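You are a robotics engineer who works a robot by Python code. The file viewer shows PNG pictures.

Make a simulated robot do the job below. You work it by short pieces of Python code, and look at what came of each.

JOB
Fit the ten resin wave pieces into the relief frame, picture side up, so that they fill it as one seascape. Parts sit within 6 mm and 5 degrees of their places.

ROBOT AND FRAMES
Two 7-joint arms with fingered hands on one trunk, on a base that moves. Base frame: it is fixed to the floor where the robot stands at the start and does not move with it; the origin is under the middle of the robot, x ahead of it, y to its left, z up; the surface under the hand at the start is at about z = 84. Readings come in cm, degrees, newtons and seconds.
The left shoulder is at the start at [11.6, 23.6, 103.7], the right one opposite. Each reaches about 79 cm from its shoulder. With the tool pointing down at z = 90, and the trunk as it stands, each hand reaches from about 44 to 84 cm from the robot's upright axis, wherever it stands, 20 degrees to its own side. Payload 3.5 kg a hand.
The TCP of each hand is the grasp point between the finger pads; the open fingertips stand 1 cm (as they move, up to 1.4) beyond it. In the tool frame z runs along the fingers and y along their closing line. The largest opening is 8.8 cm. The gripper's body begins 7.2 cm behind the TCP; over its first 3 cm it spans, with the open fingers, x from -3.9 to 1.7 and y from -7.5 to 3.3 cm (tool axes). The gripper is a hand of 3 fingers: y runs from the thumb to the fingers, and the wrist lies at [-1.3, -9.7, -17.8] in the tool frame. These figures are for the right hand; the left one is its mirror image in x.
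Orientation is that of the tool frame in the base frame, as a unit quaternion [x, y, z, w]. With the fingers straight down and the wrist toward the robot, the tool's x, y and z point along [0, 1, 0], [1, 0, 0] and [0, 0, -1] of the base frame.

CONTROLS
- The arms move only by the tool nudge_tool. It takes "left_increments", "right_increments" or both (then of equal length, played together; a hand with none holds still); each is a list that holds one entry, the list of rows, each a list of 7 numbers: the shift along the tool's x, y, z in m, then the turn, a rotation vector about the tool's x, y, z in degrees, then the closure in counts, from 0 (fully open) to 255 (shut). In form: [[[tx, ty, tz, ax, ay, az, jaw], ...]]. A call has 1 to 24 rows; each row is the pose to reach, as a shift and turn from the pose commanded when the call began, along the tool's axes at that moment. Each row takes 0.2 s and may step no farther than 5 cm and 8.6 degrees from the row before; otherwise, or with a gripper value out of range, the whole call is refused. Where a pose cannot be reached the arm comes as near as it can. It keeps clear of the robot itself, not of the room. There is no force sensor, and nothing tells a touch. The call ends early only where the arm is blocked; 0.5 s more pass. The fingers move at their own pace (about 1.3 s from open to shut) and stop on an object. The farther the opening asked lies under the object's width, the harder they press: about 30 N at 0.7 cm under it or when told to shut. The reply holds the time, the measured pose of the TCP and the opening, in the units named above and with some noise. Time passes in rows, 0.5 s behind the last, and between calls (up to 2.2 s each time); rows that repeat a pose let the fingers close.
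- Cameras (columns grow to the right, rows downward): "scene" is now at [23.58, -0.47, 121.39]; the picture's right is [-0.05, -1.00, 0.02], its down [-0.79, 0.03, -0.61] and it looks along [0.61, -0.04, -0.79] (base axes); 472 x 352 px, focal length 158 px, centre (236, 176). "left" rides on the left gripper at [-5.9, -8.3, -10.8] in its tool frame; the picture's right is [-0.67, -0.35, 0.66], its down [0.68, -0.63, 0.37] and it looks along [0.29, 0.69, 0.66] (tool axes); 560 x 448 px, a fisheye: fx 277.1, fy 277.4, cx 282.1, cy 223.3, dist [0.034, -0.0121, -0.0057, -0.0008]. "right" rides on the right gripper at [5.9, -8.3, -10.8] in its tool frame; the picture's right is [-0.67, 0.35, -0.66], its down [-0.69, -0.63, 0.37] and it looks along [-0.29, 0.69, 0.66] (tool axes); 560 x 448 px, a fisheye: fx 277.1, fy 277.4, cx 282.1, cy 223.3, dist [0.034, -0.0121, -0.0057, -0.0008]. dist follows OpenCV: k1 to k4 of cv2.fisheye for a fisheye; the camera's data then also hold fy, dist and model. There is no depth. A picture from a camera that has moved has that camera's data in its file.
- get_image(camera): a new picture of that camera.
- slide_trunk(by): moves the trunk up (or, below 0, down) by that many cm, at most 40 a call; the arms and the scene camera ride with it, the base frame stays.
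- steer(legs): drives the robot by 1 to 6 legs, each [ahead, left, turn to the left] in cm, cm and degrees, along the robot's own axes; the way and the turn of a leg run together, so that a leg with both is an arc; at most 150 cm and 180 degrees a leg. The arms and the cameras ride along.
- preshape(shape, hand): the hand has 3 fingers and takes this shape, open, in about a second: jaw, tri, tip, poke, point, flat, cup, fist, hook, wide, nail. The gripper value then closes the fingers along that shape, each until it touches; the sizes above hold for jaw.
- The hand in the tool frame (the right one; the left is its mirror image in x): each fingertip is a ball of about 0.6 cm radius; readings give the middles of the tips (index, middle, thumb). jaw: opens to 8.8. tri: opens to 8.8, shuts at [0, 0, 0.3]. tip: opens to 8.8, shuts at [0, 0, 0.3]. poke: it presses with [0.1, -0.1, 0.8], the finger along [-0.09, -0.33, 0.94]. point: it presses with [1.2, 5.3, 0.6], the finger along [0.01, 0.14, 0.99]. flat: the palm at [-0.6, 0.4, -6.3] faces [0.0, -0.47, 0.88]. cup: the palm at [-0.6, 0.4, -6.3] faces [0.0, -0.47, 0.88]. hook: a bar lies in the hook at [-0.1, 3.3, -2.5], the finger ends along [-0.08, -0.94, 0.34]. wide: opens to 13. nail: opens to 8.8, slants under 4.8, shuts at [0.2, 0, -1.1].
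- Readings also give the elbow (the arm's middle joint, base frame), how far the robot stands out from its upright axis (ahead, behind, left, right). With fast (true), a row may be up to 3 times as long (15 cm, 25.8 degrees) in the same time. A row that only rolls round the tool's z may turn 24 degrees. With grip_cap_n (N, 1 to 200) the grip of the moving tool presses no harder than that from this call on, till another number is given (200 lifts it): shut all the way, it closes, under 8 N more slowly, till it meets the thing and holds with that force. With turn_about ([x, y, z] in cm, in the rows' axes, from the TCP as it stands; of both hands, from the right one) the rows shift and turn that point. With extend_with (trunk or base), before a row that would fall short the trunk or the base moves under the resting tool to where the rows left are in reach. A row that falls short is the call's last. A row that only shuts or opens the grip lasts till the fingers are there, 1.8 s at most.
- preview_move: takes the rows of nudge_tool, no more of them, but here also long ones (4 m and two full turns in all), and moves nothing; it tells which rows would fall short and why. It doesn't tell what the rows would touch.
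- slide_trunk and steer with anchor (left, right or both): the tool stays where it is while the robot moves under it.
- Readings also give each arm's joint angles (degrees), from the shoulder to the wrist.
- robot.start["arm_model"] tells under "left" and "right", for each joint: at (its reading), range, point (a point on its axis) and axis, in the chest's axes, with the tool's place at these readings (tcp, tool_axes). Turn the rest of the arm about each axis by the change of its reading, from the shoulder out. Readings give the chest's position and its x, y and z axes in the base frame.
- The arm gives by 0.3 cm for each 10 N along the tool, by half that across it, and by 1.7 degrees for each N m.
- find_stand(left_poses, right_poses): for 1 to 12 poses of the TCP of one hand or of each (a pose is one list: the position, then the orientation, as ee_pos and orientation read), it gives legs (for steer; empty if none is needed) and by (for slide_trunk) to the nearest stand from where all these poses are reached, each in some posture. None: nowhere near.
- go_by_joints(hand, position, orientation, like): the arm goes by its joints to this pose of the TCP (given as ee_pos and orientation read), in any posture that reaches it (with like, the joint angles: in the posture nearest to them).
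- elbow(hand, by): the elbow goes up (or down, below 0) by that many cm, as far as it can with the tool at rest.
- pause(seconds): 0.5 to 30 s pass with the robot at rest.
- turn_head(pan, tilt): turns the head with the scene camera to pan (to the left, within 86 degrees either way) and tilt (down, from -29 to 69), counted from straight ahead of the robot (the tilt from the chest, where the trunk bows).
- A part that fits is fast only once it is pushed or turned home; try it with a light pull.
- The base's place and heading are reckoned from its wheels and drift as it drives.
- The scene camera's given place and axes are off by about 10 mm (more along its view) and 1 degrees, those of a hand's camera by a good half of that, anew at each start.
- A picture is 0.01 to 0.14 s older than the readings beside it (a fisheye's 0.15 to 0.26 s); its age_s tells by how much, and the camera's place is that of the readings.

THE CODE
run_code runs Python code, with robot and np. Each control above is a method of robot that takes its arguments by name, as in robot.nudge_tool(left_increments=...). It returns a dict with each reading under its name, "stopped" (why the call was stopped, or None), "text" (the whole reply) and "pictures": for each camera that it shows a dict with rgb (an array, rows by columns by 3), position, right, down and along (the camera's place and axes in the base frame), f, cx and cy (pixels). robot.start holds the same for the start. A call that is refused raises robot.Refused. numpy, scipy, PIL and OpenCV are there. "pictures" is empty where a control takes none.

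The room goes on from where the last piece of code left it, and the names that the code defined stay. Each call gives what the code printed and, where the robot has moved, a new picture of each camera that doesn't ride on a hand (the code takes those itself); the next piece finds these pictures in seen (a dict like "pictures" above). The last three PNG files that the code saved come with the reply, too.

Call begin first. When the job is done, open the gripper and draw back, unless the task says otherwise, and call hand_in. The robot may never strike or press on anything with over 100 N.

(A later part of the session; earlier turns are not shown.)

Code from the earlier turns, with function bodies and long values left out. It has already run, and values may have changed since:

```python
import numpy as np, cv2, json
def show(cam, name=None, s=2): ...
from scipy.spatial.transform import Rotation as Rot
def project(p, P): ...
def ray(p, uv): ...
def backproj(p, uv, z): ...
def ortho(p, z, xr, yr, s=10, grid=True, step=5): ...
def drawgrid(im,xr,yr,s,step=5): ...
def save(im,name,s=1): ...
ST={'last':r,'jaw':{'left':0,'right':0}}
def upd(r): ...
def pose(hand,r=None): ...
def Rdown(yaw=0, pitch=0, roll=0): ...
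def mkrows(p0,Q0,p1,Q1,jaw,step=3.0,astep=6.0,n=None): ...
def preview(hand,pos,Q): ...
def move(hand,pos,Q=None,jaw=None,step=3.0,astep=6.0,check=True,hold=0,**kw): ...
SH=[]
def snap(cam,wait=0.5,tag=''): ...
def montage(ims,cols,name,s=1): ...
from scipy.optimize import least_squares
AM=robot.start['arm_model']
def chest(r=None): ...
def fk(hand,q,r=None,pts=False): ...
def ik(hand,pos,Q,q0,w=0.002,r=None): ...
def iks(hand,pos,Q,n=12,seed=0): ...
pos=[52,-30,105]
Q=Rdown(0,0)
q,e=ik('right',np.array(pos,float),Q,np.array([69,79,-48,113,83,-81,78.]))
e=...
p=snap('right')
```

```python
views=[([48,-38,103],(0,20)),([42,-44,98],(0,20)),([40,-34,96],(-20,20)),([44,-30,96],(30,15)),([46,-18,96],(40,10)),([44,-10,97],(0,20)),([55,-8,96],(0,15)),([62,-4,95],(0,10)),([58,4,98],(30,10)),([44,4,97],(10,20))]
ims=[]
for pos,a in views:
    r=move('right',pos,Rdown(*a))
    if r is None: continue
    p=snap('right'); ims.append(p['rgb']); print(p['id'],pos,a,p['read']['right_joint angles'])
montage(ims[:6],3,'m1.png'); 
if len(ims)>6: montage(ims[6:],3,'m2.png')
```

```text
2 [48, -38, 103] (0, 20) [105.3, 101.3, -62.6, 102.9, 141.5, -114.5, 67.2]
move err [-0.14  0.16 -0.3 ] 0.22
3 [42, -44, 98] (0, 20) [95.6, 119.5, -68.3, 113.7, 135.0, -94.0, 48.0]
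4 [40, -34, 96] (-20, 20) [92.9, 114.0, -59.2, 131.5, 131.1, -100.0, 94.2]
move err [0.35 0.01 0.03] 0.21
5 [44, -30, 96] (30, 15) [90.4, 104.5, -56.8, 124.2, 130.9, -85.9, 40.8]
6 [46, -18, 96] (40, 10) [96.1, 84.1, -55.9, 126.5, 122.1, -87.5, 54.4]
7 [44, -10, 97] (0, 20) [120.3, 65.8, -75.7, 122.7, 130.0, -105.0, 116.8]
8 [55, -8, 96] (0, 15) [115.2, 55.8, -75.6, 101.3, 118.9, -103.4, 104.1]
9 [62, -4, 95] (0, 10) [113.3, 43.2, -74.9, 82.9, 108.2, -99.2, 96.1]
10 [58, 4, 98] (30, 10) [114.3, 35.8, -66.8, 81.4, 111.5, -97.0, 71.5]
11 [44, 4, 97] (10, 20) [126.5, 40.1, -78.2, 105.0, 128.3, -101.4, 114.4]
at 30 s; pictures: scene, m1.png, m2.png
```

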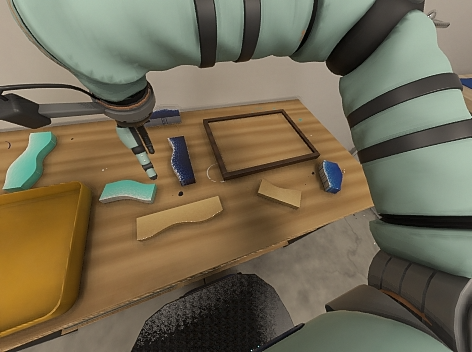

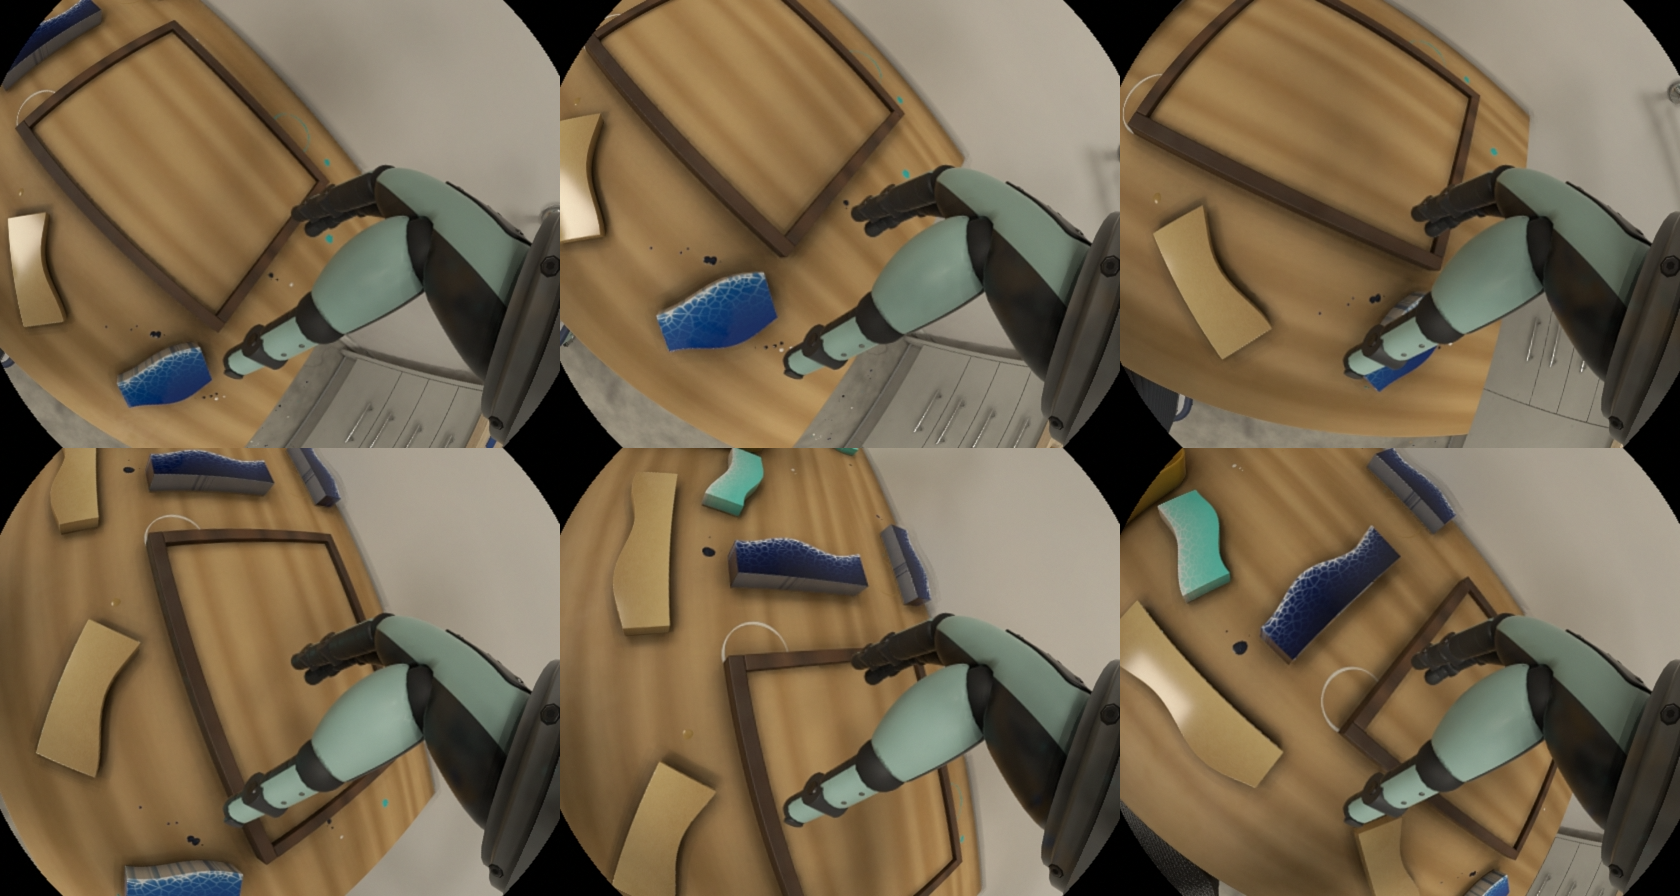

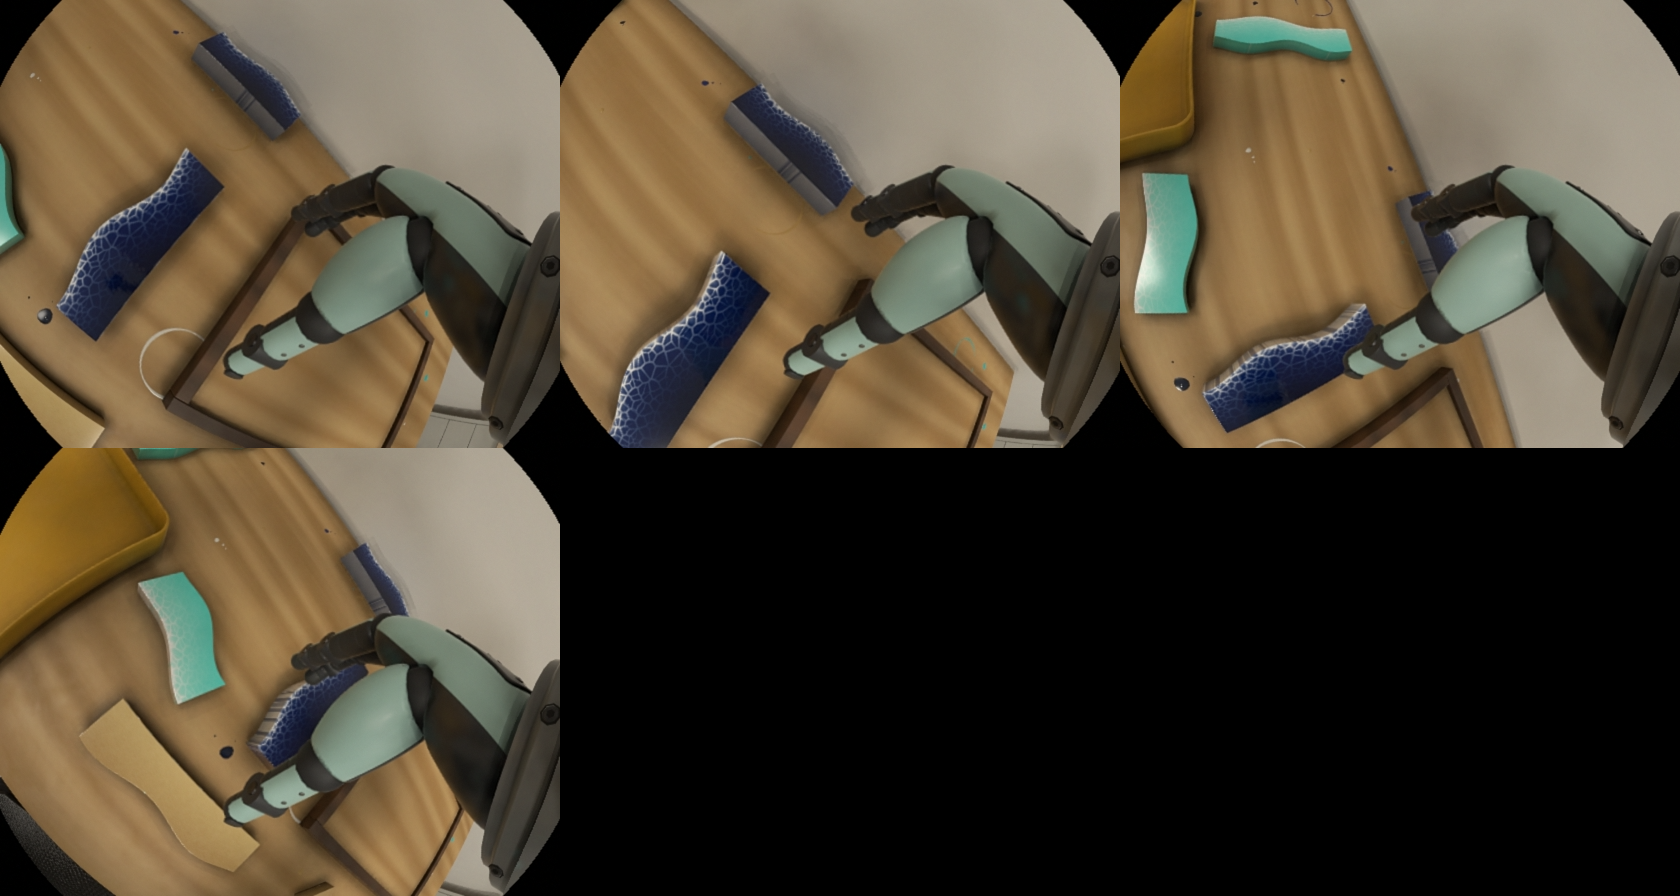

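```python
from scipy import ndimage as ndi
# hand mask for right cam (jaw open)
def handmask(cam):
    m=np.zeros((448,560),np.uint8)
    poly=np.array([[215,365],[228,340],[255,318],[290,295],[312,255],[300,240],[284,215],[300,195],[370,158],[400,160],[480,190],[530,225],[560,200],[560,448],[470,448],[470,385],[420,305],[350,350],[295,375],[235,388]])
    if cam=='left': poly=np.c_[565-poly[:,0],poly[:,1]]
    cv2.fillPoly(m,[poly.astype(np.int32)],1)
    yy,xx=np.mgrid[:448,:560]
    m[(xx-282)**2+(yy-223)**2>300**2]=1
    return m>0
HM={c:handmask(c) for c in ('left','right')}
def blobs(p):
    im=p['rgb']; med=cv2.medianBlur(im,21).astype(float); d=np.linalg.norm(cv2.GaussianBlur(im,(0,0),0.6).astype(float)-med,axis=2)
    lab,n=ndi.label(d>22); out=[]
    for i,sl in enumerate(ndi.find_objects(lab)):
        mk=lab[sl]==i+1; a=mk.sum(); h,w=mk.shape
        if a<4 or max(h,w)>19 or max(h,w)>2.6*min(h,w): continue
        cy,cx=ndi.center_of_mass(mk); cy+=sl[0].start; cx+=sl[1].start
        if p['cam']!='scene' and HM[p['cam']][int(cy),int(cx)]: continue
        c=med[int(cy),int(cx)]
        if not(c[0]>c[1]*1.15 and c[1]>c[2]*1.25 and c[0]>90): continue
        wgt=np.clip(d[sl]-15,0,40)*ndi.binary_fill_holes(mk)
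        cy,cx=ndi.center_of_mass(wgt); cy+=sl[0].start; cx+=sl[1].start
        out.append((cx,cy,a,*im[int(round(cy)),int(round(cx))]))
    return np.array(out).reshape(-1,6)
import itertools
allb=[]
for p in SH:
    b=blobs(p); P=backproj(p,b[:,:2],84)
    for bb,pp in zip(b,P):
        if 24<pp[0]<78 and -60<pp[1]<76: allb.append((p['id'],*bb,*pp[:2]))
allb=np.array(allb)
for a in allb[np.argsort(allb[:,8])]: print(np.round(a,1).tolist())
```

```text
3.4, 11.0, 187.0, 159.0, 117.0, 39.3, -16.4]
[10.0, 337.9, 379.6, 8.0, 139.0, 123.0, 103.0, 70.9, -15.0]
[2.0, 197.1, 39.3, 5.0, 148.0, 127.0, 99.0, 70.7, -14.8]
[9.0, 232.9, 445.7, 8.0, 141.0, 114.0, 80.0, 51.1, -14.5]
[7.0, 122.6, 446.2, 12.0, 123.0, 112.0, 91.0, 24.0, -13.8]
[1.0, 151.3, 136.1, 14.0, 76.0, 57.0, 38.0, 70.4, -13.1]
[1.0, 6.3, 249.4, 46.0, 121.0, 95.0, 64.0, 45.4, -12.6]
[2.0, 39.5, 127.8, 70.0, 124.0, 97.0, 64.0, 45.7, -12.2]
[2.0, 172.3, 35.7, 33.0, 117.0, 93.0, 59.0, 68.0, -12.2]
[7.0, 346.6, 132.0, 60.0, 63.0, 49.0, 36.0, 70.8, -11.9]
[3.0, 47.2, 40.3, 95.0, 135.0, 106.0, 69.0, 46.2, -11.4]
[1.0, 138.3, 124.9, 50.0, 63.0, 48.0, 35.0, 70.1, -10.5]
[1.0, 1.6, 222.5, 16.0, 129.0, 103.0, 72.0, 46.9, -9.9]
[2.0, 158.6, 28.0, 20.0, 60.0, 41.0, 24.0, 67.3, -9.7]
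[2.0, 129.3, 43.1, 10.0, 69.0, 49.0, 30.0, 62.1, -9.6]
[2.0, 17.5, 125.1, 53.0, 80.0, 66.0, 51.0, 43.7, -9.5]
[11.0, 232.5, 421.1, 14.0, 151.0, 122.0, 77.0, 34.8, -9.3]
[4.0, 111.9, 1.3, 12.0, 125.0, 96.0, 62.0, 62.8, -8.9]
[0.0, 178.0, 228.0, 5.0, 144.0, 114.0, 72.0, 60.5, -8.9]
[5.0, 326.1, 82.0, 32.0, 158.0, 126.0, 81.0, 71.3, -8.6]
[1.0, 79.0, 147.2, 4.0, 158.0, 127.0, 81.0, 60.4, -8.5]
[3.0, 73.2, 7.9, 19.0, 69.0, 50.0, 29.0, 51.4, -8.5]
[7.0, 134.6, 336.6, 21.0, 152.0, 123.0, 81.0, 34.8, -8.3]
[4.0, 96.3, 8.9, 7.0, 151.0, 120.0, 77.0, 60.7, -8.2]
[7.0, 158.6, 304.0, 40.0, 170.0, 143.0, 93.0, 38.5, -8.1]
[0.0, 56.9, 369.4, 18.0, 155.0, 125.0, 80.0, 35.0, -8.0]
[6.0, 210.0, 175.5, 4.0, 135.0, 102.0, 62.0, 49.0, -7.3]
[2.0, 107.7, 35.0, 34.0, 152.0, 121.0, 77.0, 60.6, -6.2]
[5.0, 60.6, 73.3, 38.0, 144.0, 116.0, 72.0, 34.9, -6.0]
[0.0, 163.4, 212.7, 22.0, 144.0, 114.0, 71.0, 60.7, -5.8]
[7.0, 279.5, 136.5, 14.0, 137.0, 108.0, 69.0, 60.8, -5.8]
[1.0, 67.9, 132.4, 23.0, 158.0, 124.0, 79.0, 60.6, -5.7]
[10.0, 106.8, 428.8, 64.0, 33.0, 35.0, 50.0, 44.6, -4.8]
[9.0, 206.3, 293.6, 56.0, 20.0, 19.0, 32.0, 61.5, -4.3]
[0.0, 84.6, 277.4, 24.0, 84.0, 64.0, 40.0, 45.9, -4.0]
[9.0, 261.4, 213.4, 9.0, 69.0, 64.0, 60.0, 71.4, -4.0]
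[8.0, 102.2, 334.1, 7.0, 112.0, 96.0, 79.0, 45.0, -3.9]
[8.0, 220.3, 186.4, 54.0, 32.0, 31.0, 36.0, 62.4, -3.4]
[7.0, 166.7, 213.4, 20.0, 65.0, 47.0, 28.0, 45.2, -3.2]
[0.0, 74.6, 277.7, 7.0, 79.0, 59.0, 35.0, 45.0, -3.1]
[11.0, 256.3, 306.3, 15.0, 70.0, 55.0, 43.0, 45.2, -1.7]
[7.0, 63.5, 292.0, 4.0, 130.0, 105.0, 71.0, 33.5, -1.0]
[10.0, 61.2, 383.5, 187.0, 92.0, 93.0, 97.0, 42.8, 0.5]
[8.0, 45.0, 316.1, 212.0, 78.0, 77.0, 76.0, 42.8, 0.7]
[11.0, 226.0, 303.9, 164.0, 33.0, 35.0, 43.0, 43.0, 0.7]
[0.0, 41.6, 267.5, 101.0, 31.0, 34.0, 41.0, 42.9, 0.8]
[7.0, 119.7, 199.3, 186.0, 33.0, 35.0, 42.0, 43.0, 0.8]
[6.0, 148.0, 103.5, 119.0, 30.0, 31.0, 38.0, 43.0, 1.0]
[7.0, 148.5, 167.7, 16.0, 91.0, 70.0, 46.0, 47.0, 1.1]
[5.0, 128.1, 21.5, 70.0, 31.0, 33.0, 38.0, 42.9, 1.1]
[0.0, 59.4, 243.0, 12.0, 100.0, 78.0, 49.0, 46.7, 1.3]
[7.0, 232.3, 97.2, 49.0, 84.0, 64.0, 36.0, 59.7, 1.3]
[11.0, 289.5, 236.0, 63.0, 77.0, 59.0, 36.0, 53.0, 1.4]
[11.0, 280.0, 243.8, 4.0, 83.0, 67.0, 44.0, 51.5, 1.5]
[8.0, 79.3, 253.7, 12.0, 101.0, 80.0, 54.0, 48.8, 1.7]
[8.0, 114.0, 212.2, 5.0, 93.0, 72.0, 47.0, 53.4, 1.9]
[7.0, 205.7, 109.8, 50.0, 91.0, 69.0, 42.0, 56.0, 2.0]
[0.0, 68.4, 226.6, 14.0, 107.0, 81.0, 51.0, 49.1, 2.0]
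[0.0, 102.9, 195.3, 60.0, 102.0, 77.0, 47.0, 55.7, 2.0]
[10.0, 52.2, 361.5, 9.0, 96.0, 72.0, 41.0, 43.0, 2.5]
[11.0, 214.5, 287.5, 4.0, 108.0, 82.0, 47.0, 43.2, 2.7]
[8.0, 28.6, 297.0, 7.0, 77.0, 55.0, 27.0, 42.9, 2.8]
[7.0, 106.3, 182.9, 7.0, 93.0, 68.0, 38.0, 43.2, 2.8]
[6.0, 279.4, 93.4, 9.0, 166.0, 131.0, 83.0, 61.4, 5.7]
[5.0, 243.5, 0.8, 5.0, 159.0, 126.0, 79.0, 61.4, 7.7]
[5.0, 286.9, 5.8, 40.0, 90.0, 69.0, 46.0, 71.0, 9.1]
[11.0, 342.4, 111.8, 27.0, 72.0, 65.0, 61.0, 71.9, 9.5]
[10.0, 277.1, 204.7, 29.0, 62.0, 57.0, 53.0, 71.6, 9.5]
[9.0, 165.7, 117.7, 13.0, 71.0, 67.0, 64.0, 71.3, 9.7]
[7.0, 248.3, 19.4, 27.0, 68.0, 59.0, 50.0, 71.6, 9.7]
[6.0, 320.0, 85.7, 71.0, 91.0, 74.0, 54.0, 71.4, 10.0]
[6.0, 253.7, 63.8, 4.0, 167.0, 135.0, 87.0, 58.1, 10.4]
[11.0, 81.4, 286.2, 16.0, 171.0, 145.0, 110.0, 33.6, 10.6]
[7.0, 17.2, 156.3, 36.0, 161.0, 136.0, 86.0, 38.3, 11.4]
[7.0, 0.9, 167.4, 11.0, 117.0, 92.0, 58.0, 36.4, 11.9]
[10.0, 300.5, 179.5, 4.0, 83.0, 64.0, 41.0, 77.2, 12.0]
[6.0, 113.4, 28.4, 49.0, 171.0, 144.0, 94.0, 38.4, 12.5]
[11.0, 334.8, 89.9, 9.0, 147.0, 114.0, 72.0, 73.3, 12.8]
[6.0, 323.9, 76.1, 33.0, 149.0, 115.0, 74.0, 73.6, 12.9]
[1.0, 72.4, 33.0, 5.0, 151.0, 119.0, 78.0, 73.0, 13.3]
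[6.0, 92.0, 21.9, 24.0, 121.0, 91.0, 54.0, 35.4, 13.6]
[10.0, 297.0, 169.0, 5.0, 86.0, 67.0, 44.0, 77.3, 13.6]
[9.0, 152.4, 82.4, 4.0, 101.0, 75.0, 48.0, 73.2, 13.9]
[9.0, 144.7, 82.6, 37.0, 40.0, 40.0, 63.0, 72.5, 14.3]
[10.0, 269.6, 168.2, 24.0, 41.0, 35.0, 47.0, 72.6, 14.3]
[0.0, 129.6, 93.3, 10.0, 61.0, 44.0, 36.0, 72.4, 14.3]
[8.0, 202.4, 21.5, 7.0, 93.0, 72.0, 45.0, 77.3, 14.4]
[1.0, 66.7, 31.0, 8.0, 75.0, 54.0, 38.0, 72.3, 14.4]
[11.0, 326.1, 82.5, 17.0, 57.0, 44.0, 44.0, 72.6, 14.4]
[8.0, 175.5, 31.9, 23.0, 43.0, 35.0, 45.0, 72.6, 14.4]
[6.0, 317.1, 67.9, 7.0, 98.0, 73.0, 51.0, 72.5, 14.5]
[11.0, 329.0, 80.5, 4.0, 153.0, 122.0, 85.0, 73.5, 14.5]
[1.0, 70.0, 28.3, 12.0, 155.0, 121.0, 76.0, 73.3, 14.9]
[6.0, 319.7, 65.6, 19.0, 160.0, 127.0, 82.0, 73.5, 15.5]
[9.0, 165.5, 55.1, 19.0, 87.0, 68.0, 44.0, 77.2, 16.3]
[8.0, 193.0, 13.1, 36.0, 90.0, 70.0, 45.0, 77.3, 16.3]
[9.0, 160.2, 49.8, 5.0, 93.0, 72.0, 45.0, 77.2, 17.3]
[10.0, 132.8, 156.8, 8.0, 173.0, 150.0, 119.0, 56.2, 18.3]
[11.0, 222.7, 96.4, 6.0, 161.0, 139.0, 109.0, 56.3, 18.4]
[7.0, 119.5, 19.6, 4.0, 152.0, 126.0, 94.0, 56.3, 18.5]
[8.0, 37.6, 77.6, 4.0, 160.0, 137.0, 106.0, 56.2, 18.5]
[6.0, 297.4, 44.7, 7.0, 163.0, 130.0, 84.0, 69.3, 19.2]
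[10.0, 128.0, 149.9, 29.0, 172.0, 163.0, 144.0, 55.9, 19.2]
[0.0, 36.1, 115.8, 11.0, 174.0, 156.0, 132.0, 55.8, 19.2]
[11.0, 216.4, 91.6, 21.0, 176.0, 164.0, 142.0, 56.0, 19.3]
[7.0, 113.9, 17.3, 15.0, 169.0, 154.0, 131.0, 56.0, 19.3]
[8.0, 32.0, 74.8, 21.0, 164.0, 152.0, 134.0, 55.9, 19.4]
[6.0, 232.4, 21.4, 10.0, 173.0, 152.0, 123.0, 56.0, 19.4]
[6.0, 295.4, 39.2, 7.0, 161.0, 128.0, 83.0, 69.3, 20.7]
[6.0, 311.6, 42.9, 7.0, 159.0, 125.0, 80.0, 73.8, 21.8]
[11.0, 0.7, 185.8, 7.0, 127.0, 92.0, 32.0, 31.8, 22.9]
[11.0, 98.3, 115.5, 5.0, 134.0, 98.0, 35.0, 43.6, 23.0]
[11.0, 87.1, 121.9, 7.0, 139.0, 103.0, 40.0, 42.3, 23.0]
[11.0, 92.0, 119.0, 9.0, 145.0, 108.0, 42.0, 42.9, 23.0]
[11.0, 73.6, 130.2, 6.0, 145.0, 108.0, 45.0, 40.8, 23.0]
[11.0, 70.0, 132.5, 4.0, 142.0, 106.0, 43.0, 40.4, 23.0]
[11.0, 66.6, 134.6, 5.0, 143.0, 106.0, 41.0, 40.0, 23.0]
[9.0, 128.6, 19.8, 23.0, 97.0, 75.0, 48.0, 77.2, 23.8]
[6.0, 291.9, 26.6, 11.0, 163.0, 130.0, 83.0, 69.7, 24.6]
[9.0, 119.2, 10.7, 5.0, 98.0, 76.0, 48.0, 77.2, 26.1]
[11.0, 159.5, 56.9, 4.0, 130.0, 92.0, 28.0, 52.7, 26.3]
[11.0, 157.6, 53.6, 6.0, 133.0, 97.0, 37.0, 52.7, 26.9]
[9.0, 114.5, 6.7, 8.0, 100.0, 77.0, 49.0, 77.2, 27.2]
[6.0, 288.4, 18.0, 19.0, 161.0, 129.0, 84.0, 69.6, 27.4]
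[11.0, 153.4, 47.6, 5.0, 131.0, 93.0, 28.0, 52.7, 27.9]
[0.0, 79.8, 53.2, 6.0, 71.0, 48.0, 19.0, 70.3, 28.1]
[10.0, 222.5, 80.2, 15.0, 45.0, 28.0, 11.0, 70.4, 28.2]
[9.0, 110.5, 3.0, 4.0, 94.0, 75.0, 52.0, 77.2, 28.2]
[9.0, 62.2, 22.1, 17.0, 47.0, 33.0, 17.0, 70.2, 28.2]
[11.0, 262.6, 14.9, 11.0, 59.0, 38.0, 16.0, 70.5, 28.3]
[0.0, 75.2, 51.3, 13.0, 148.0, 118.0, 75.0, 69.7, 29.1]
[10.0, 217.1, 73.2, 8.0, 153.0, 122.0, 78.0, 69.9, 29.5]
[11.0, 254.4, 8.4, 29.0, 150.0, 119.0, 76.0, 70.0, 29.8]
[11.0, 133.2, 18.8, 11.0, 135.0, 96.0, 28.0, 52.7, 33.5]
[11.0, 126.9, 10.0, 8.0, 142.0, 103.0, 37.0, 52.7, 35.4]
[11.0, 123.5, 5.0, 4.0, 140.0, 103.0, 41.0, 52.7, 36.6]
[10.0, 213.3, 24.2, 16.0, 133.0, 100.0, 59.0, 72.5, 40.5]
[10.0, 147.0, 14.3, 10.0, 129.0, 99.0, 59.0, 61.6, 41.4]
[10.0, 123.6, 13.1, 27.0, 125.0, 94.0, 55.0, 58.0, 41.5]
[10.0, 134.8, 2.7, 17.0, 47.0, 34.0, 21.0, 60.0, 44.4]
[10.0, 206.5, 8.4, 56.0, 135.0, 103.0, 62.0, 72.3, 44.8]
[10.0, 175.6, 1.1, 8.0, 109.0, 85.0, 59.0, 66.9, 45.8]
[10.0, 214.5, 6.5, 4.0, 152.0, 122.0, 79.0, 74.2, 45.9]
at 30 s; pictures: none, as the robot has not moved
```

```python
CAL={'right':np.zeros(6),'left':np.zeros(6),'scene':np.zeros(6)}
def corr(p,c=None):
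    c=CAL[p['cam']] if c is None else c
    A=np.array([p['right'],p['down'],p['along']]).T
    U,_,Vt=np.linalg.svd(A); A=U@Vt
    A2=A@Rot.from_rotvec(np.radians(c[3:6])).as_matrix()
    q=dict(p); q['position']=np.asarray(p['position'])+A@c[:3]
    q['right'],q['down'],q['along']=A2.T
    return q
# cluster
sel=allb[allb[:,3]>=5]
cl=[]
for a in sel:
    for c in cl:
        if np.linalg.norm(np.mean([x[7:9] for x in c],0)-a[7:9])<0.55: c.append(a); break
    else: cl.append([a])
for c in cl:
    if len(set(x[0] for x in c))>=3:
        c=np.array(c); print(np.round(c[:,7:9].mean(0),2),np.round(c[:,7:9].std(0),2),c[:,0].astype(int),np.round(c[:,4:7].mean(0)))
```

```text
[70.32 28.21] [0.12 0.05] [ 0  9 10 11] [56. 37. 16.]
[72.5  14.39] [0.11 0.05] [ 0  1  6  8  9 10 11] [59. 46. 46.]
[55.92 19.29] [0.08 0.09] [ 0  6  7  8 10 11] [171. 157. 134.]
[60.67 -5.88] [0.1  0.18] [0 1 2 7] [148. 117.  74.]
[42.93  0.8 ] [0.09 0.17] [ 0  5  6  7  8 10 11] [47. 48. 54.]
[ 71.05 -31.92] [0.2  0.12] [0 1 2 9] [104. 106.  80.]
[ 63.53 -50.04] [0.1  0.18] [0 4 5 8] [ 66. 144. 130.]
[ 54.26 -49.15] [0.11 0.13] [0 1 2 5 7 8] [184. 161. 130.]
[ 74.07 -36.04] [0.12 0.15] [1 2 3 4] [119. 120.  88.]
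[ 72.8  -42.34] [0.1  0.17] [1 2 3 4 9] [ 66. 137. 121.]
[ 39.14 -16.56] [0.07 0.09] [2 3 4 5 6] [187. 160. 121.]
[ 53.31 -45.84] [0.07 0.1 ] [2 3 5] [32. 27. 24.]
[ 29.31 -26.85] [0.1 0.1] [2 4 5] [145. 122.  80.]
[ 38.75 -38.97] [0.22 0.11] [2 3 3 4 5 7] [44. 39. 35.]
[ 35.86 -34.04] [0.05 0.06] [3 4 5] [76. 56. 40.]
[ 37.48 -36.4 ] [0.05 0.07] [3 4 5] [74. 53. 36.]
[ 70.29 -56.17] [0.03 0.26] [4 8 9] [145. 109.  66.]
[71.56  9.68] [0.2  0.18] [ 6  7  9 10 11] [73. 64. 56.]
[43.03  2.7 ] [0.1  0.11] [ 7  8 10] [89. 65. 35.]
at 30 s; pictures: none, as the robot has not moved
```

```python
LM=np.array([[70.32,28.21],[72.5,14.39],[55.92,19.29],[42.93,0.8],[63.53,-50.04],[54.26,-49.15],[72.8,-42.34],[39.14,-16.56],[53.31,-45.84],[29.31,-26.85],[35.86,-34.04],[37.48,-36.4],[43.03,2.7]])
ZT=84.0
def lmobs(p,LM,tol=0.5,z=None):
    b=blobs(p)
    if len(b)==0: return []
    P=backproj(corr(p),b[:,:2],z or ZT)[:,:2]; out=[]
    for j,l in enumerate(LM):
        d=np.linalg.norm(P-l,axis=1); k=np.where(d<tol)[0]
        if len(k): k=k[np.argmax(b[k,2])]; out.append((j,b[k,0],b[k,1]))
    return out
OBS=[(p['id'],)+o for p in SH for o in lmobs(p,LM)]
print(len(OBS))
def ba(OBS,LM,cams=('right',)):
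    nc=len(cams)
    def f(x):
        L=np.c_[x[6*nc+1:].reshape(-1,2),np.full(len(LM),x[6*nc])]
        cc={i:corr(SH[i],x[6*cams.index(SH[i]['cam']):][:6]) for i in set(o[0] for o in OBS)}
        res=[project(cc[i],L[j])-[u,v] for i,j,u,v in OBS]
        pri=np.concatenate([np.r_[x[6*k:6*k+3]/0.6,x[6*k+3:6*k+6]/0.6]*0.5 for k in range(nc)])
        return np.r_[np.ravel(res),pri]
    x0=np.r_[np.concatenate([CAL[c] for c in cams]),ZT,LM.ravel()]
    s=least_squares(f,x0,loss='soft_l1',f_scale=0.7)
    cov=np.linalg.pinv(s.jac.T@s.jac)*0.25
    return s,np.sqrt(np.diag(cov))
s,sd=ba(OBS,LM)
print(np.round(s.x[:7],3),np.round(sd[:7],3)); res=s.fun[:2*len(OBS)].reshape(-1,2); print(np.sqrt((res**2).mean()))
for o,e in zip(OBS,res): print(o[:2],np.round(e,2),end='; ')
print(np.round(s.x[7:].reshape(-1,2),2))
```

```text
61
[-7.0000e-02 -1.0000e-02  1.8600e-01 -7.0000e-02  9.6000e-02  2.4100e-01
  8.4085e+01] [0.077 0.046 0.097 0.071 0.077 0.05  0.126]
0.5331888108894804
(0, 0) [-0.59  0.  ]; (0, 1) [-0.14 -0.1 ]; (0, 2) [-0.17 -0.1 ]; (0, 3) [-0.03  0.19]; (0, 4) [ 0.3  -0.24]; (0, 5) [ 0.58 -0.25]; (1, 1) [-0.14 -0.11]; (1, 5) [0.3  0.23]; (1, 6) [0.35 0.26]; (2, 5) [-0.74 -0.8 ]; (2, 6) [-0.69 -0.99]; (2, 7) [-1.25 -0.56]; (2, 8) [-0.66 -0.53]; (2, 9) [ 1.15 -0.04]; (2, 10) [-0.57 -1.07]; (3, 6) [-0.08 -0.35]; (3, 7) [-0.32 -1.05]; (3, 8) [0.41 0.12]; (3, 10) [ 0.24 -0.19]; (3, 11) [ 0.06 -0.33]; (4, 4) [-0.03  0.54]; (4, 6) [0.41 0.83]; (4, 7) [-0.02  0.13]; (4, 9) [0.4 0.1]; (4, 10) [0.14 0.61]; (4, 11) [0.12 0.55]; (5, 3) [-0.15  0.58]; (5, 4) [-0.09 -0.2 ]; (5, 5) [-0.03  0.11]; (5, 7) [0.48 0.05]; (5, 8) [-0.01  0.31]; (5, 9) [-0.57 -0.67]; (5, 10) [0.08 0.31]; (5, 11) [ 0.06 -0.11]; (6, 1) [ 0.35 -0.  ]; (6, 2) [-0.29  0.12]; (6, 3) [-0.68  0.61]; (6, 7) [-0.21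  3.46]; (7, 2) [-0.35 -0.24]; (7, 3) [-0.61  0.16]; (7, 5) [0.16 0.82]; (7, 12) [-0.66  0.36]; (8, 1) [-0.32  0.12]; (8, 2) [0.17 0.1 ]; (8, 3) [ 0.02 -0.98]; (8, 4) [-0.11 -0.18]; (8, 5) [ 0.06 -0.15]; (8, 12) [ 0.42 -0.26]; (9, 0) [ 0.38 -0.38]; (9, 1) [-0.03 -0.57]; (9, 6) [ 0.42 -0.06]; (10, 0) [-0.15  0.23]; (10, 1) [-0.06  0.4 ]; (10, 2) [0.29 0.04]; (10, 3) [ 0.3  -0.88]; (10, 12) [ 0.16 -0.66]; (11, 0) [-0.13  0.19]; (11, 1) [0.37 0.21]; (11, 2) [0.06 0.1 ]; (11, 3) [0.64 0.23]; (11, 12) [0.2  0.55]; [[ 70.34  27.96]
 [ 72.5   14.19]
 [ 56.    19.08]
 [ 43.06   0.76]
 [ 63.28 -49.79]
 [ 54.13 -48.89]
 [ 72.59 -42.3 ]
 [ 39.25 -16.65]
 [ 53.21 -45.74]
 [ 29.54 -26.84]
 [ 35.94 -34.01]
 [ 37.54 -36.33]
 [ 43.18   2.73]]
at 30 s; pictures: none, as the robot has not moved
```

```python
CAL['right']=s.x[:6].copy(); ZT=84.05; LM=s.x[7:].reshape(-1,2).copy()
move('right',[48,-30,100],Rdown(0,10))
views=[([52,45,99],(0,20)),([60,58,97],(10,10)),([52,66,97],(20,20)),([60,70,97],(20,10)),([62,42,96],(30,5)),([58,30,97],(-20,15)),([52,14,97],(-30,15)),([50,8,100],(0,20)),([62,14,95],(0,10))]
ims=[]
for pos,a in views:
    r=move('left',pos,Rdown(*a))
    if r is None: continue
    p=snap('left'); ims.append(p['rgb']); print(p['id'],pos,a,p['read']['left_joint angles'])
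montage(ims[:6],3,'m1.png'); 
if len(ims)>6: montage(ims[6:],3,'m2.png')
```

```text
12 [52, 45, 99] (0, 20) [70.6, 93.3, -30.6, 87.9, 131.5, -115.5, 54.2]
13 [60, 58, 97] (10, 10) [75.6, 81.1, -27.4, 52.9, 107.8, -103.7, 30.1]
14 [52, 66, 97] (20, 20) [80.1, 84.0, -28.9, 35.0, 109.4, -115.6, 27.1]
NOT MOVED: left hand would fall short: row 1, 2, 3 (row 1: the arm is stretched; short by 0.6 cm and 1.0 degrees; no clear posture reaches the last pose from here; it does with the base 7.1 cm ahead and 7.1 to the left; it does with the tool turned by [27.0, -13.0, -4.0] degrees about the base axes; with extend_with the robot looks for a place from which the rows are in reach)
left fingertips at the last pose, as now bent (base frame): [[64.5, 71.2, 96.2], [64.1, 72.6, 96.1], [55.2, 68.4, 98.0]]
15 [62, 42, 96] (30, 5) [76.5, 79.4, -36.2, 87.7, 99.6, -109.8, 87.4]
move err [ 0.11 -0.29  0.1 ] 0.14
16 [58, 30, 97] (-20, 15) [80.8, 72.0, -34.1, 92.3, 122.0, -115.6, 55.0]
17 [52, 14, 97] (-30, 15) [91.5, 60.9, -43.3, 109.1, 124.1, -117.3, 76.1]
18 [50, 8, 100] (0, 20) [112.1, 55.9, -62.0, 105.8, 133.4, -122.0, 116.9]
19 [62, 14, 95] (0, 10) [96.4, 52.9, -52.9, 90.5, 105.9, -113.4, 92.1]
at 53 s; pictures: scene, m1.png, m2.png
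```

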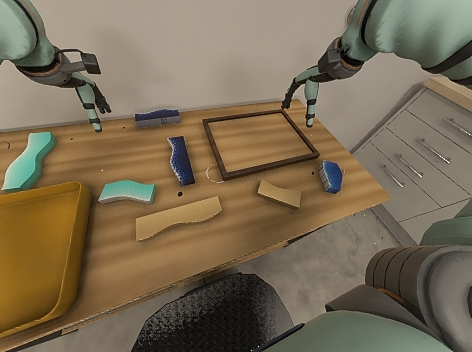

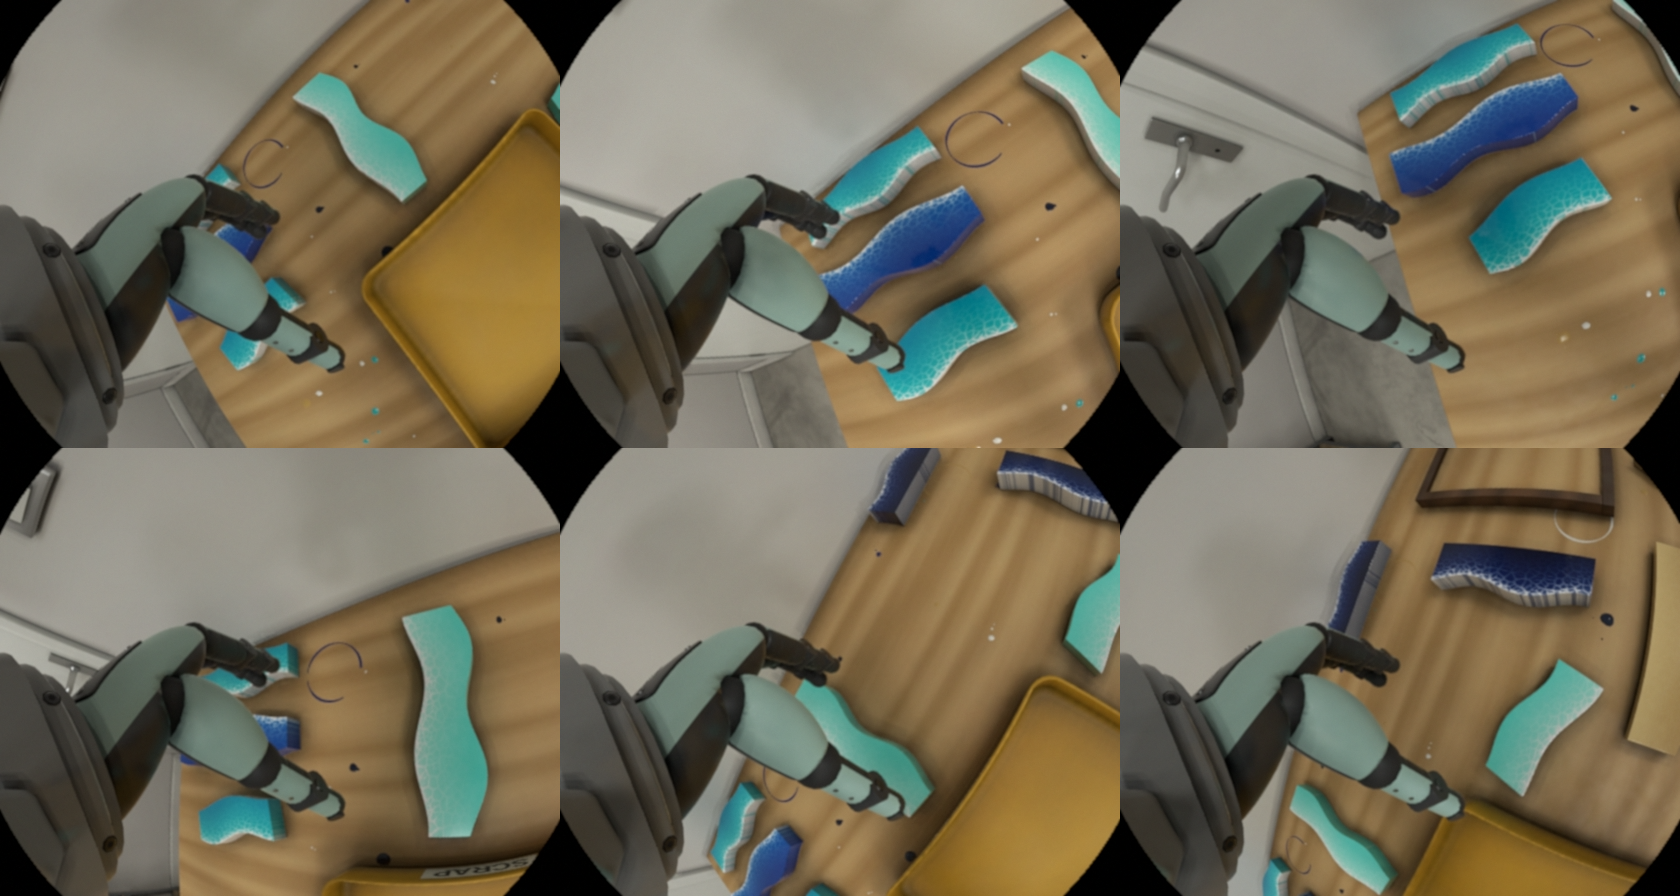

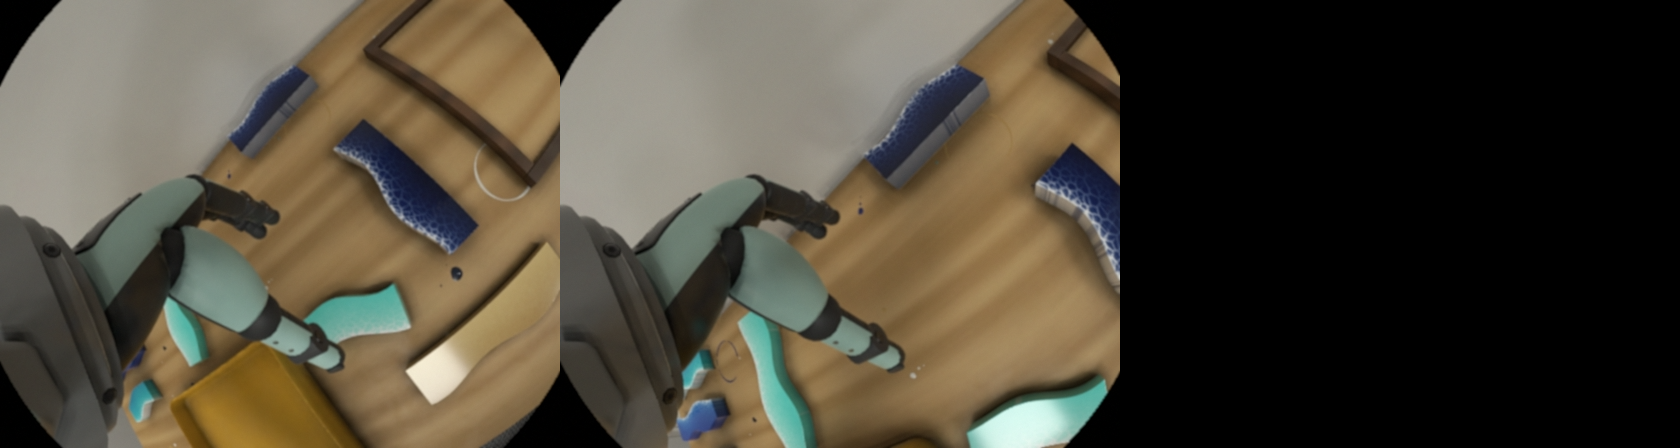

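```python
HM['left']=np.zeros((448,560),bool)
m=np.zeros((448,560),np.uint8)
poly=np.array([[350,365],[342,340],[315,312],[280,290],[262,250],[275,240],[287,215],[270,195],[200,168],[165,170],[85,205],[45,215],[0,195],[0,448],[115,448],[130,385],[150,305],[215,345],[275,370],[335,382]])
cv2.fillPoly(m,[poly.astype(np.int32)],1); yy,xx=np.mgrid[:448,:560]; m[(xx-282)**2+(yy-223)**2>300**2]=1; HM['left']=m>0
allb=[]
for p in SH[12:]:
    b=blobs(p); P=backproj(p,b[:,:2],ZT)
    for bb,pp in zip(b,P):
        if 24<pp[0]<78 and -60<pp[1]<76: allb.append((p['id'],*bb,*pp[:2]))
allb=np.array(allb)
cl=[]
for a in allb:
    for c in cl:
        if np.linalg.norm(np.mean([x[7:9] for x in c],0)-a[7:9])<0.8: c.append(a); break
    else: cl.append([a])
for c in cl:
    if len(set(x[0] for x in c))>=2:
        c=np.array(c); print(np.round(c[:,7:9].mean(0),2),np.round(c[:,7:9].std(0),2),c[:,0].astype(int),np.round(c[:,4:7].mean(0)),c[:,3])
```

```text
[71.78 14.52] [0.1 0.3] [12 16 19] [53. 46. 59.] [14. 24. 38.]
[69.7  28.51] [0.11 0.3 ] [12 13 15] [54. 42. 30.] [21. 23. 43.]
[56.01 18.48] [0.18 0.37] [12 16 17 19 19] [157. 140. 115.] [ 5. 10.  4. 11. 38.]
[55.58 19.59] [0.12 0.03] [12 16] [184. 176. 158.] [25. 38.]
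[59.8 44.1] [0.19 0.39] [12 13 14 15 16] [31. 31. 37.] [52. 90. 59. 75. 47.]
[49.24 45.37] [0.31 0.14] [12 15 16 18] [82. 58. 13.] [21.  4.  5. 66.]
[52.16 48.85] [0.22 0.37] [12 13 13 14 15 16] [173. 151. 120.] [ 4. 15.  4. 17.  6. 10.]
[43.61 49.85] [0.18 0.26] [12 13 14] [ 76. 142. 134.] [45. 61. 56.]
[44.03 51.2 ] [0.17 0.26] [12 13 14] [187. 180. 164.] [30. 39. 38.]
[43.75 57.54] [0.18 0.26] [12 13 14] [194. 190. 176.] [42. 60. 62.]
[35.72 56.43] [0.09 0.29] [12 14] [ 77. 134. 123.] [30. 43.]
[76.59 45.47] [0.16 0.21] [13 15] [98. 78. 52.] [42. 20.]
[68.66 42.12] [0.18 0.28] [13 14 15] [162. 139. 109.] [10.  6.  9.]
[58.01 47.16] [0.14 0.01] [13 14] [183. 161. 132.] [10.  7.]
[76.81 42.75] [0.08 0.1 ] [14 15] [99. 86. 70.] [5. 7.]
[76.21 14.59] [0.15 0.22] [16 19] [100.  82.  54.] [16. 29.]
[50.96 42.97] [0.29 0.04] [16 18] [152. 115.  42.] [12. 24.]
[38.1  -7.88] [0.05 0.19] [17 18] [171. 149. 100.] [50. 46.]
[61.73  1.46] [0.1  0.32] [17 18] [90. 70. 44.] [21. 45.]
[42.97  1.17] [0.04 0.12] [17 18] [41. 44. 52.] [164. 151.]
[43.14  3.1 ] [0.05 0.1 ] [17 18] [121.  98.  66.] [4. 4.]
[71.72 41.47] [0.16 0.03] [17 19] [110.  88.  62.] [14. 12.]
[73.83 45.78] [0.17 0.09] [17 19] [143. 117.  78.] [45. 51.]
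[66.92 44.94] [0.14 0.16] [17 19] [96. 78. 64.] [24. 26.]
[61.32 39.86] [0.02 0.32] [17 18] [136. 106.  66.] [ 9. 11.]
[58.1  39.75] [0.2  0.34] [17 18 19] [138. 107.  66.] [24. 22. 25.]
[59.95 42.6 ] [0.19 0.05] [17 18 19] [69. 55. 36.] [20. 12. 23.]
[61.47 -3.8 ] [0.29 0.27] [18 19] [29. 28. 37.] [50. 66.]
at 53 s; pictures: none, as the robot has not moved
```

```python
LM=np.r_[LM,[[59.8,44.1],[43.61,49.85],[44.03,51.2],[43.75,57.54],[35.72,56.43],[52.16,48.85],[58.0,47.16],[68.66,42.12]]]
OBS=[(p['id'],)+o for p in SH for o in lmobs(p,LM,tol=0.5 if p['cam']=='right' else 0.95)]
OBS=[o for o in OBS if not(o[0]==6 and o[1]==7)]
s,sd=ba(OBS,LM,('right','left'))
np.set_printoptions(suppress=True,precision=3,linewidth=160)
print(s.x[:13],sd[:13]); res=s.fun[:2*len(OBS)].reshape(-1,2); print(np.sqrt((res**2).mean()))
for o,e in zip(OBS,res):
    if o[0]>=12: print(o[:2],np.round(e,2),end='; ')
CAL['right']=s.x[:6].copy(); CAL['left']=s.x[6:12].copy(); LM=s.x[13:].reshape(-1,2).copy(); ZT=s.x[12]
save(ortho(corr(SH[14]),ZT+2,(45,82),(40,80),25),'o1.png')
save(ortho(corr(SH[2]),ZT+1,(25,80),(-56,0),20),'o2.png')
```

```text
[-0.076 -0.002  0.216 -0.024  0.105  0.242 -0.271 -0.629 -0.724 -0.653 -0.319 -0.13  84.068] [0.063 0.044 0.073 0.062 0.075 0.046 0.081 0.066 0.081 0.088 0.141 0.066 0.091]
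0.3927201920481837
(12, 0) [0.04 0.31]; (12, 1) [ 0.19 -0.02]; (12, 2) [-0.15  0.09]; (12, 13) [-0.04  0.69]; (12, 14) [-0.04  0.02]; (12, 15) [ 0.02 -0.  ]; (12, 16) [ 0.27 -0.06]; (12, 17) [ 0.36 -0.23]; (12, 18) [0.27 0.39]; (13, 13) [ 0.32 -0.66]; (13, 14) [ 0.34 -0.05]; (13, 15) [ 0.23 -0.07]; (13, 16) [0.11 0.  ]; (13, 18) [ 0.47 -0.17]; (13, 19) [-0.   -0.17]; (13, 20) [-0.02 -0.71]; (14, 13) [ 0.2  -0.12]; (14, 14) [-0.36  0.05]; (14, 15) [-0.3   0.07]; (14, 16) [-0.33 -0.04]; (14, 17) [-0.33  0.02]; (14, 18) [-0.57  0.07]; (14, 19) [-0.03  0.21]; (14, 20) [ 0.18 -0.1 ]; (15, 0) [0.42 0.04]; (15, 13) [-0.29  0.24]; (15, 18) [0.06 0.16]; (15, 20) [-0.36  0.41]; (16, 2) [-0.19 -0.69]; (16, 13) [-0.49  0.02]; (16, 18) [-0.69 -0.2 ]; (17, 3) [-0.12  0.54]; (17, 12) [0.1  0.82]; (18, 1) [ 0.23 -0.15]; (18, 3) [ 0.24 -0.52]; (18, 12) [ 0.55 -0.61]; (19, 1) [-0.04  0.09]; (19, 2) [-0.38  0.19];
at 53 s; pictures: o1.png, o2.png
```

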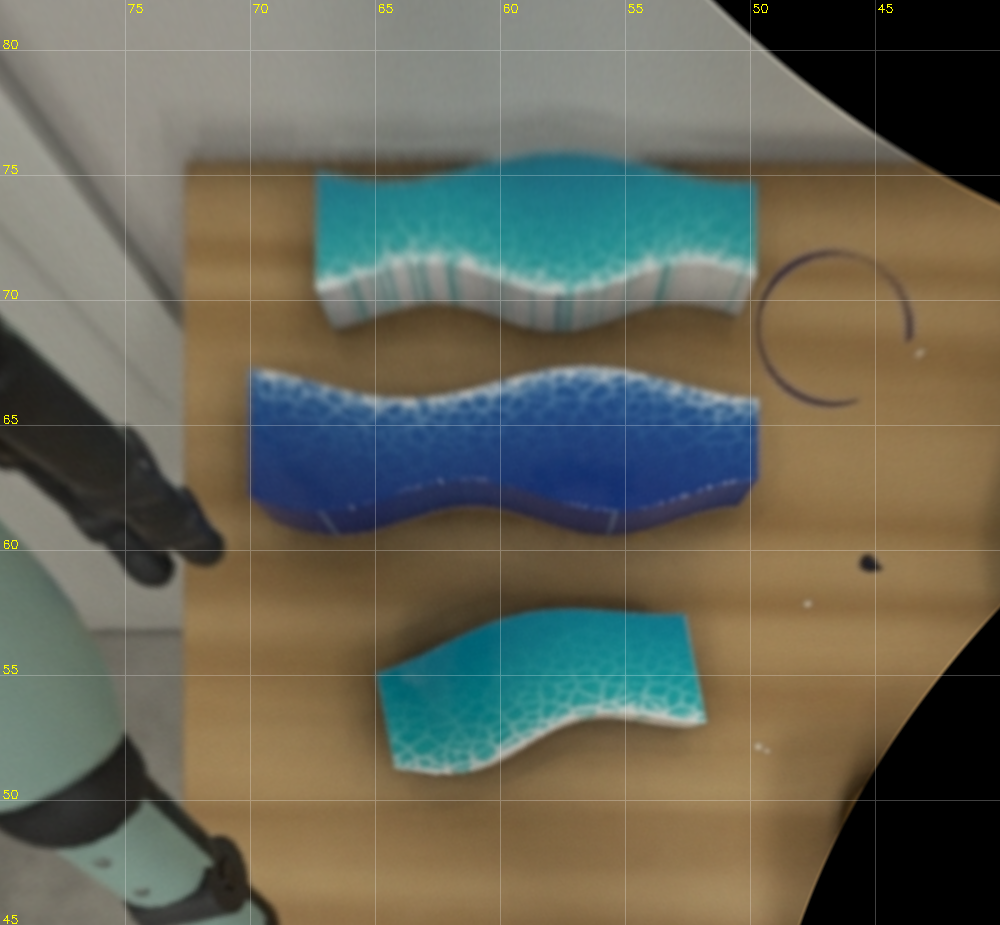

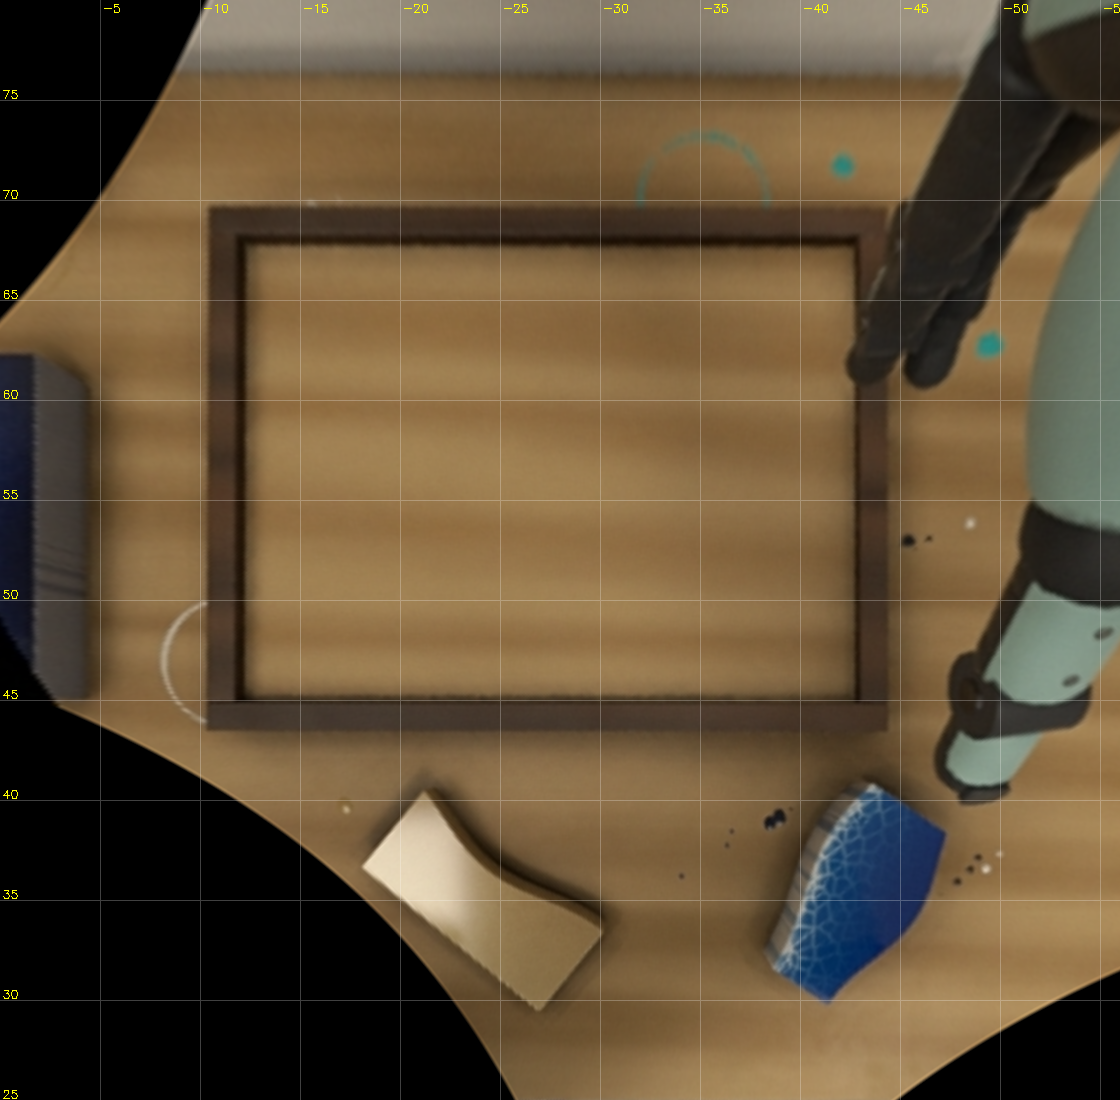

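```python
def sample(p,P,img=None):
    uv=project(p,P).astype(np.float32); img=p['rgb'] if img is None else img
    sh=uv.shape[:-1]; uv2=uv.reshape(-1,2)
    out=np.stack([ndi.map_coordinates(img[...,c].astype(float),[uv2[:,1],uv2[:,0]],order=1,mode='constant',cval=np.nan) for c in range(3)],-1)
    if p['cam']!='scene':
        iu=np.clip(np.round(uv2[:,0]).astype(int),0,559); iv=np.clip(np.round(uv2[:,1]).astype(int),0,447)
        out[HM[p['cam']][iv,iu]]=np.nan
    return out.reshape(*sh,3)
regs={'sandS':((35,-24),[2,4,5],1.2),'sandL':((36.5,2),[6,7,11],1.2),'aquaS':((46,12),[10,11,17],1.6),'aquaL':((63,35),[12,15,10],1.6),
'tealS':((54.5,58),[14,13,12],2.0),'tealL':((73,58),[14,13,16],2.0),'blueL':((64,59),[14,13,16],2.4),'blueS':((35,-42),[3,2,5],2.4),'navyL':((53,-1),[8,7,18],2.8),'navyS':((73,3),[9,8,19],2.8)}
ims=[]
for k,(c,vs,h) in regs.items():
    for v in vs:
        im=ortho(corr(SH[v]),ZT+h,(c[0]-11,c[0]+11),(c[1]-11,c[1]+11),22)
        cv2.putText(im,f'{k} v{v}',(200,470),0,0.7,(255,255,255),2); ims.append(im)
montage(ims[:9],3,'m1.png');montage(ims[9:21],3,'m2.png');montage(ims[21:],3,'m3.png')
```

```text
at 53 s; pictures: m1.png, m2.png, m3.png
```

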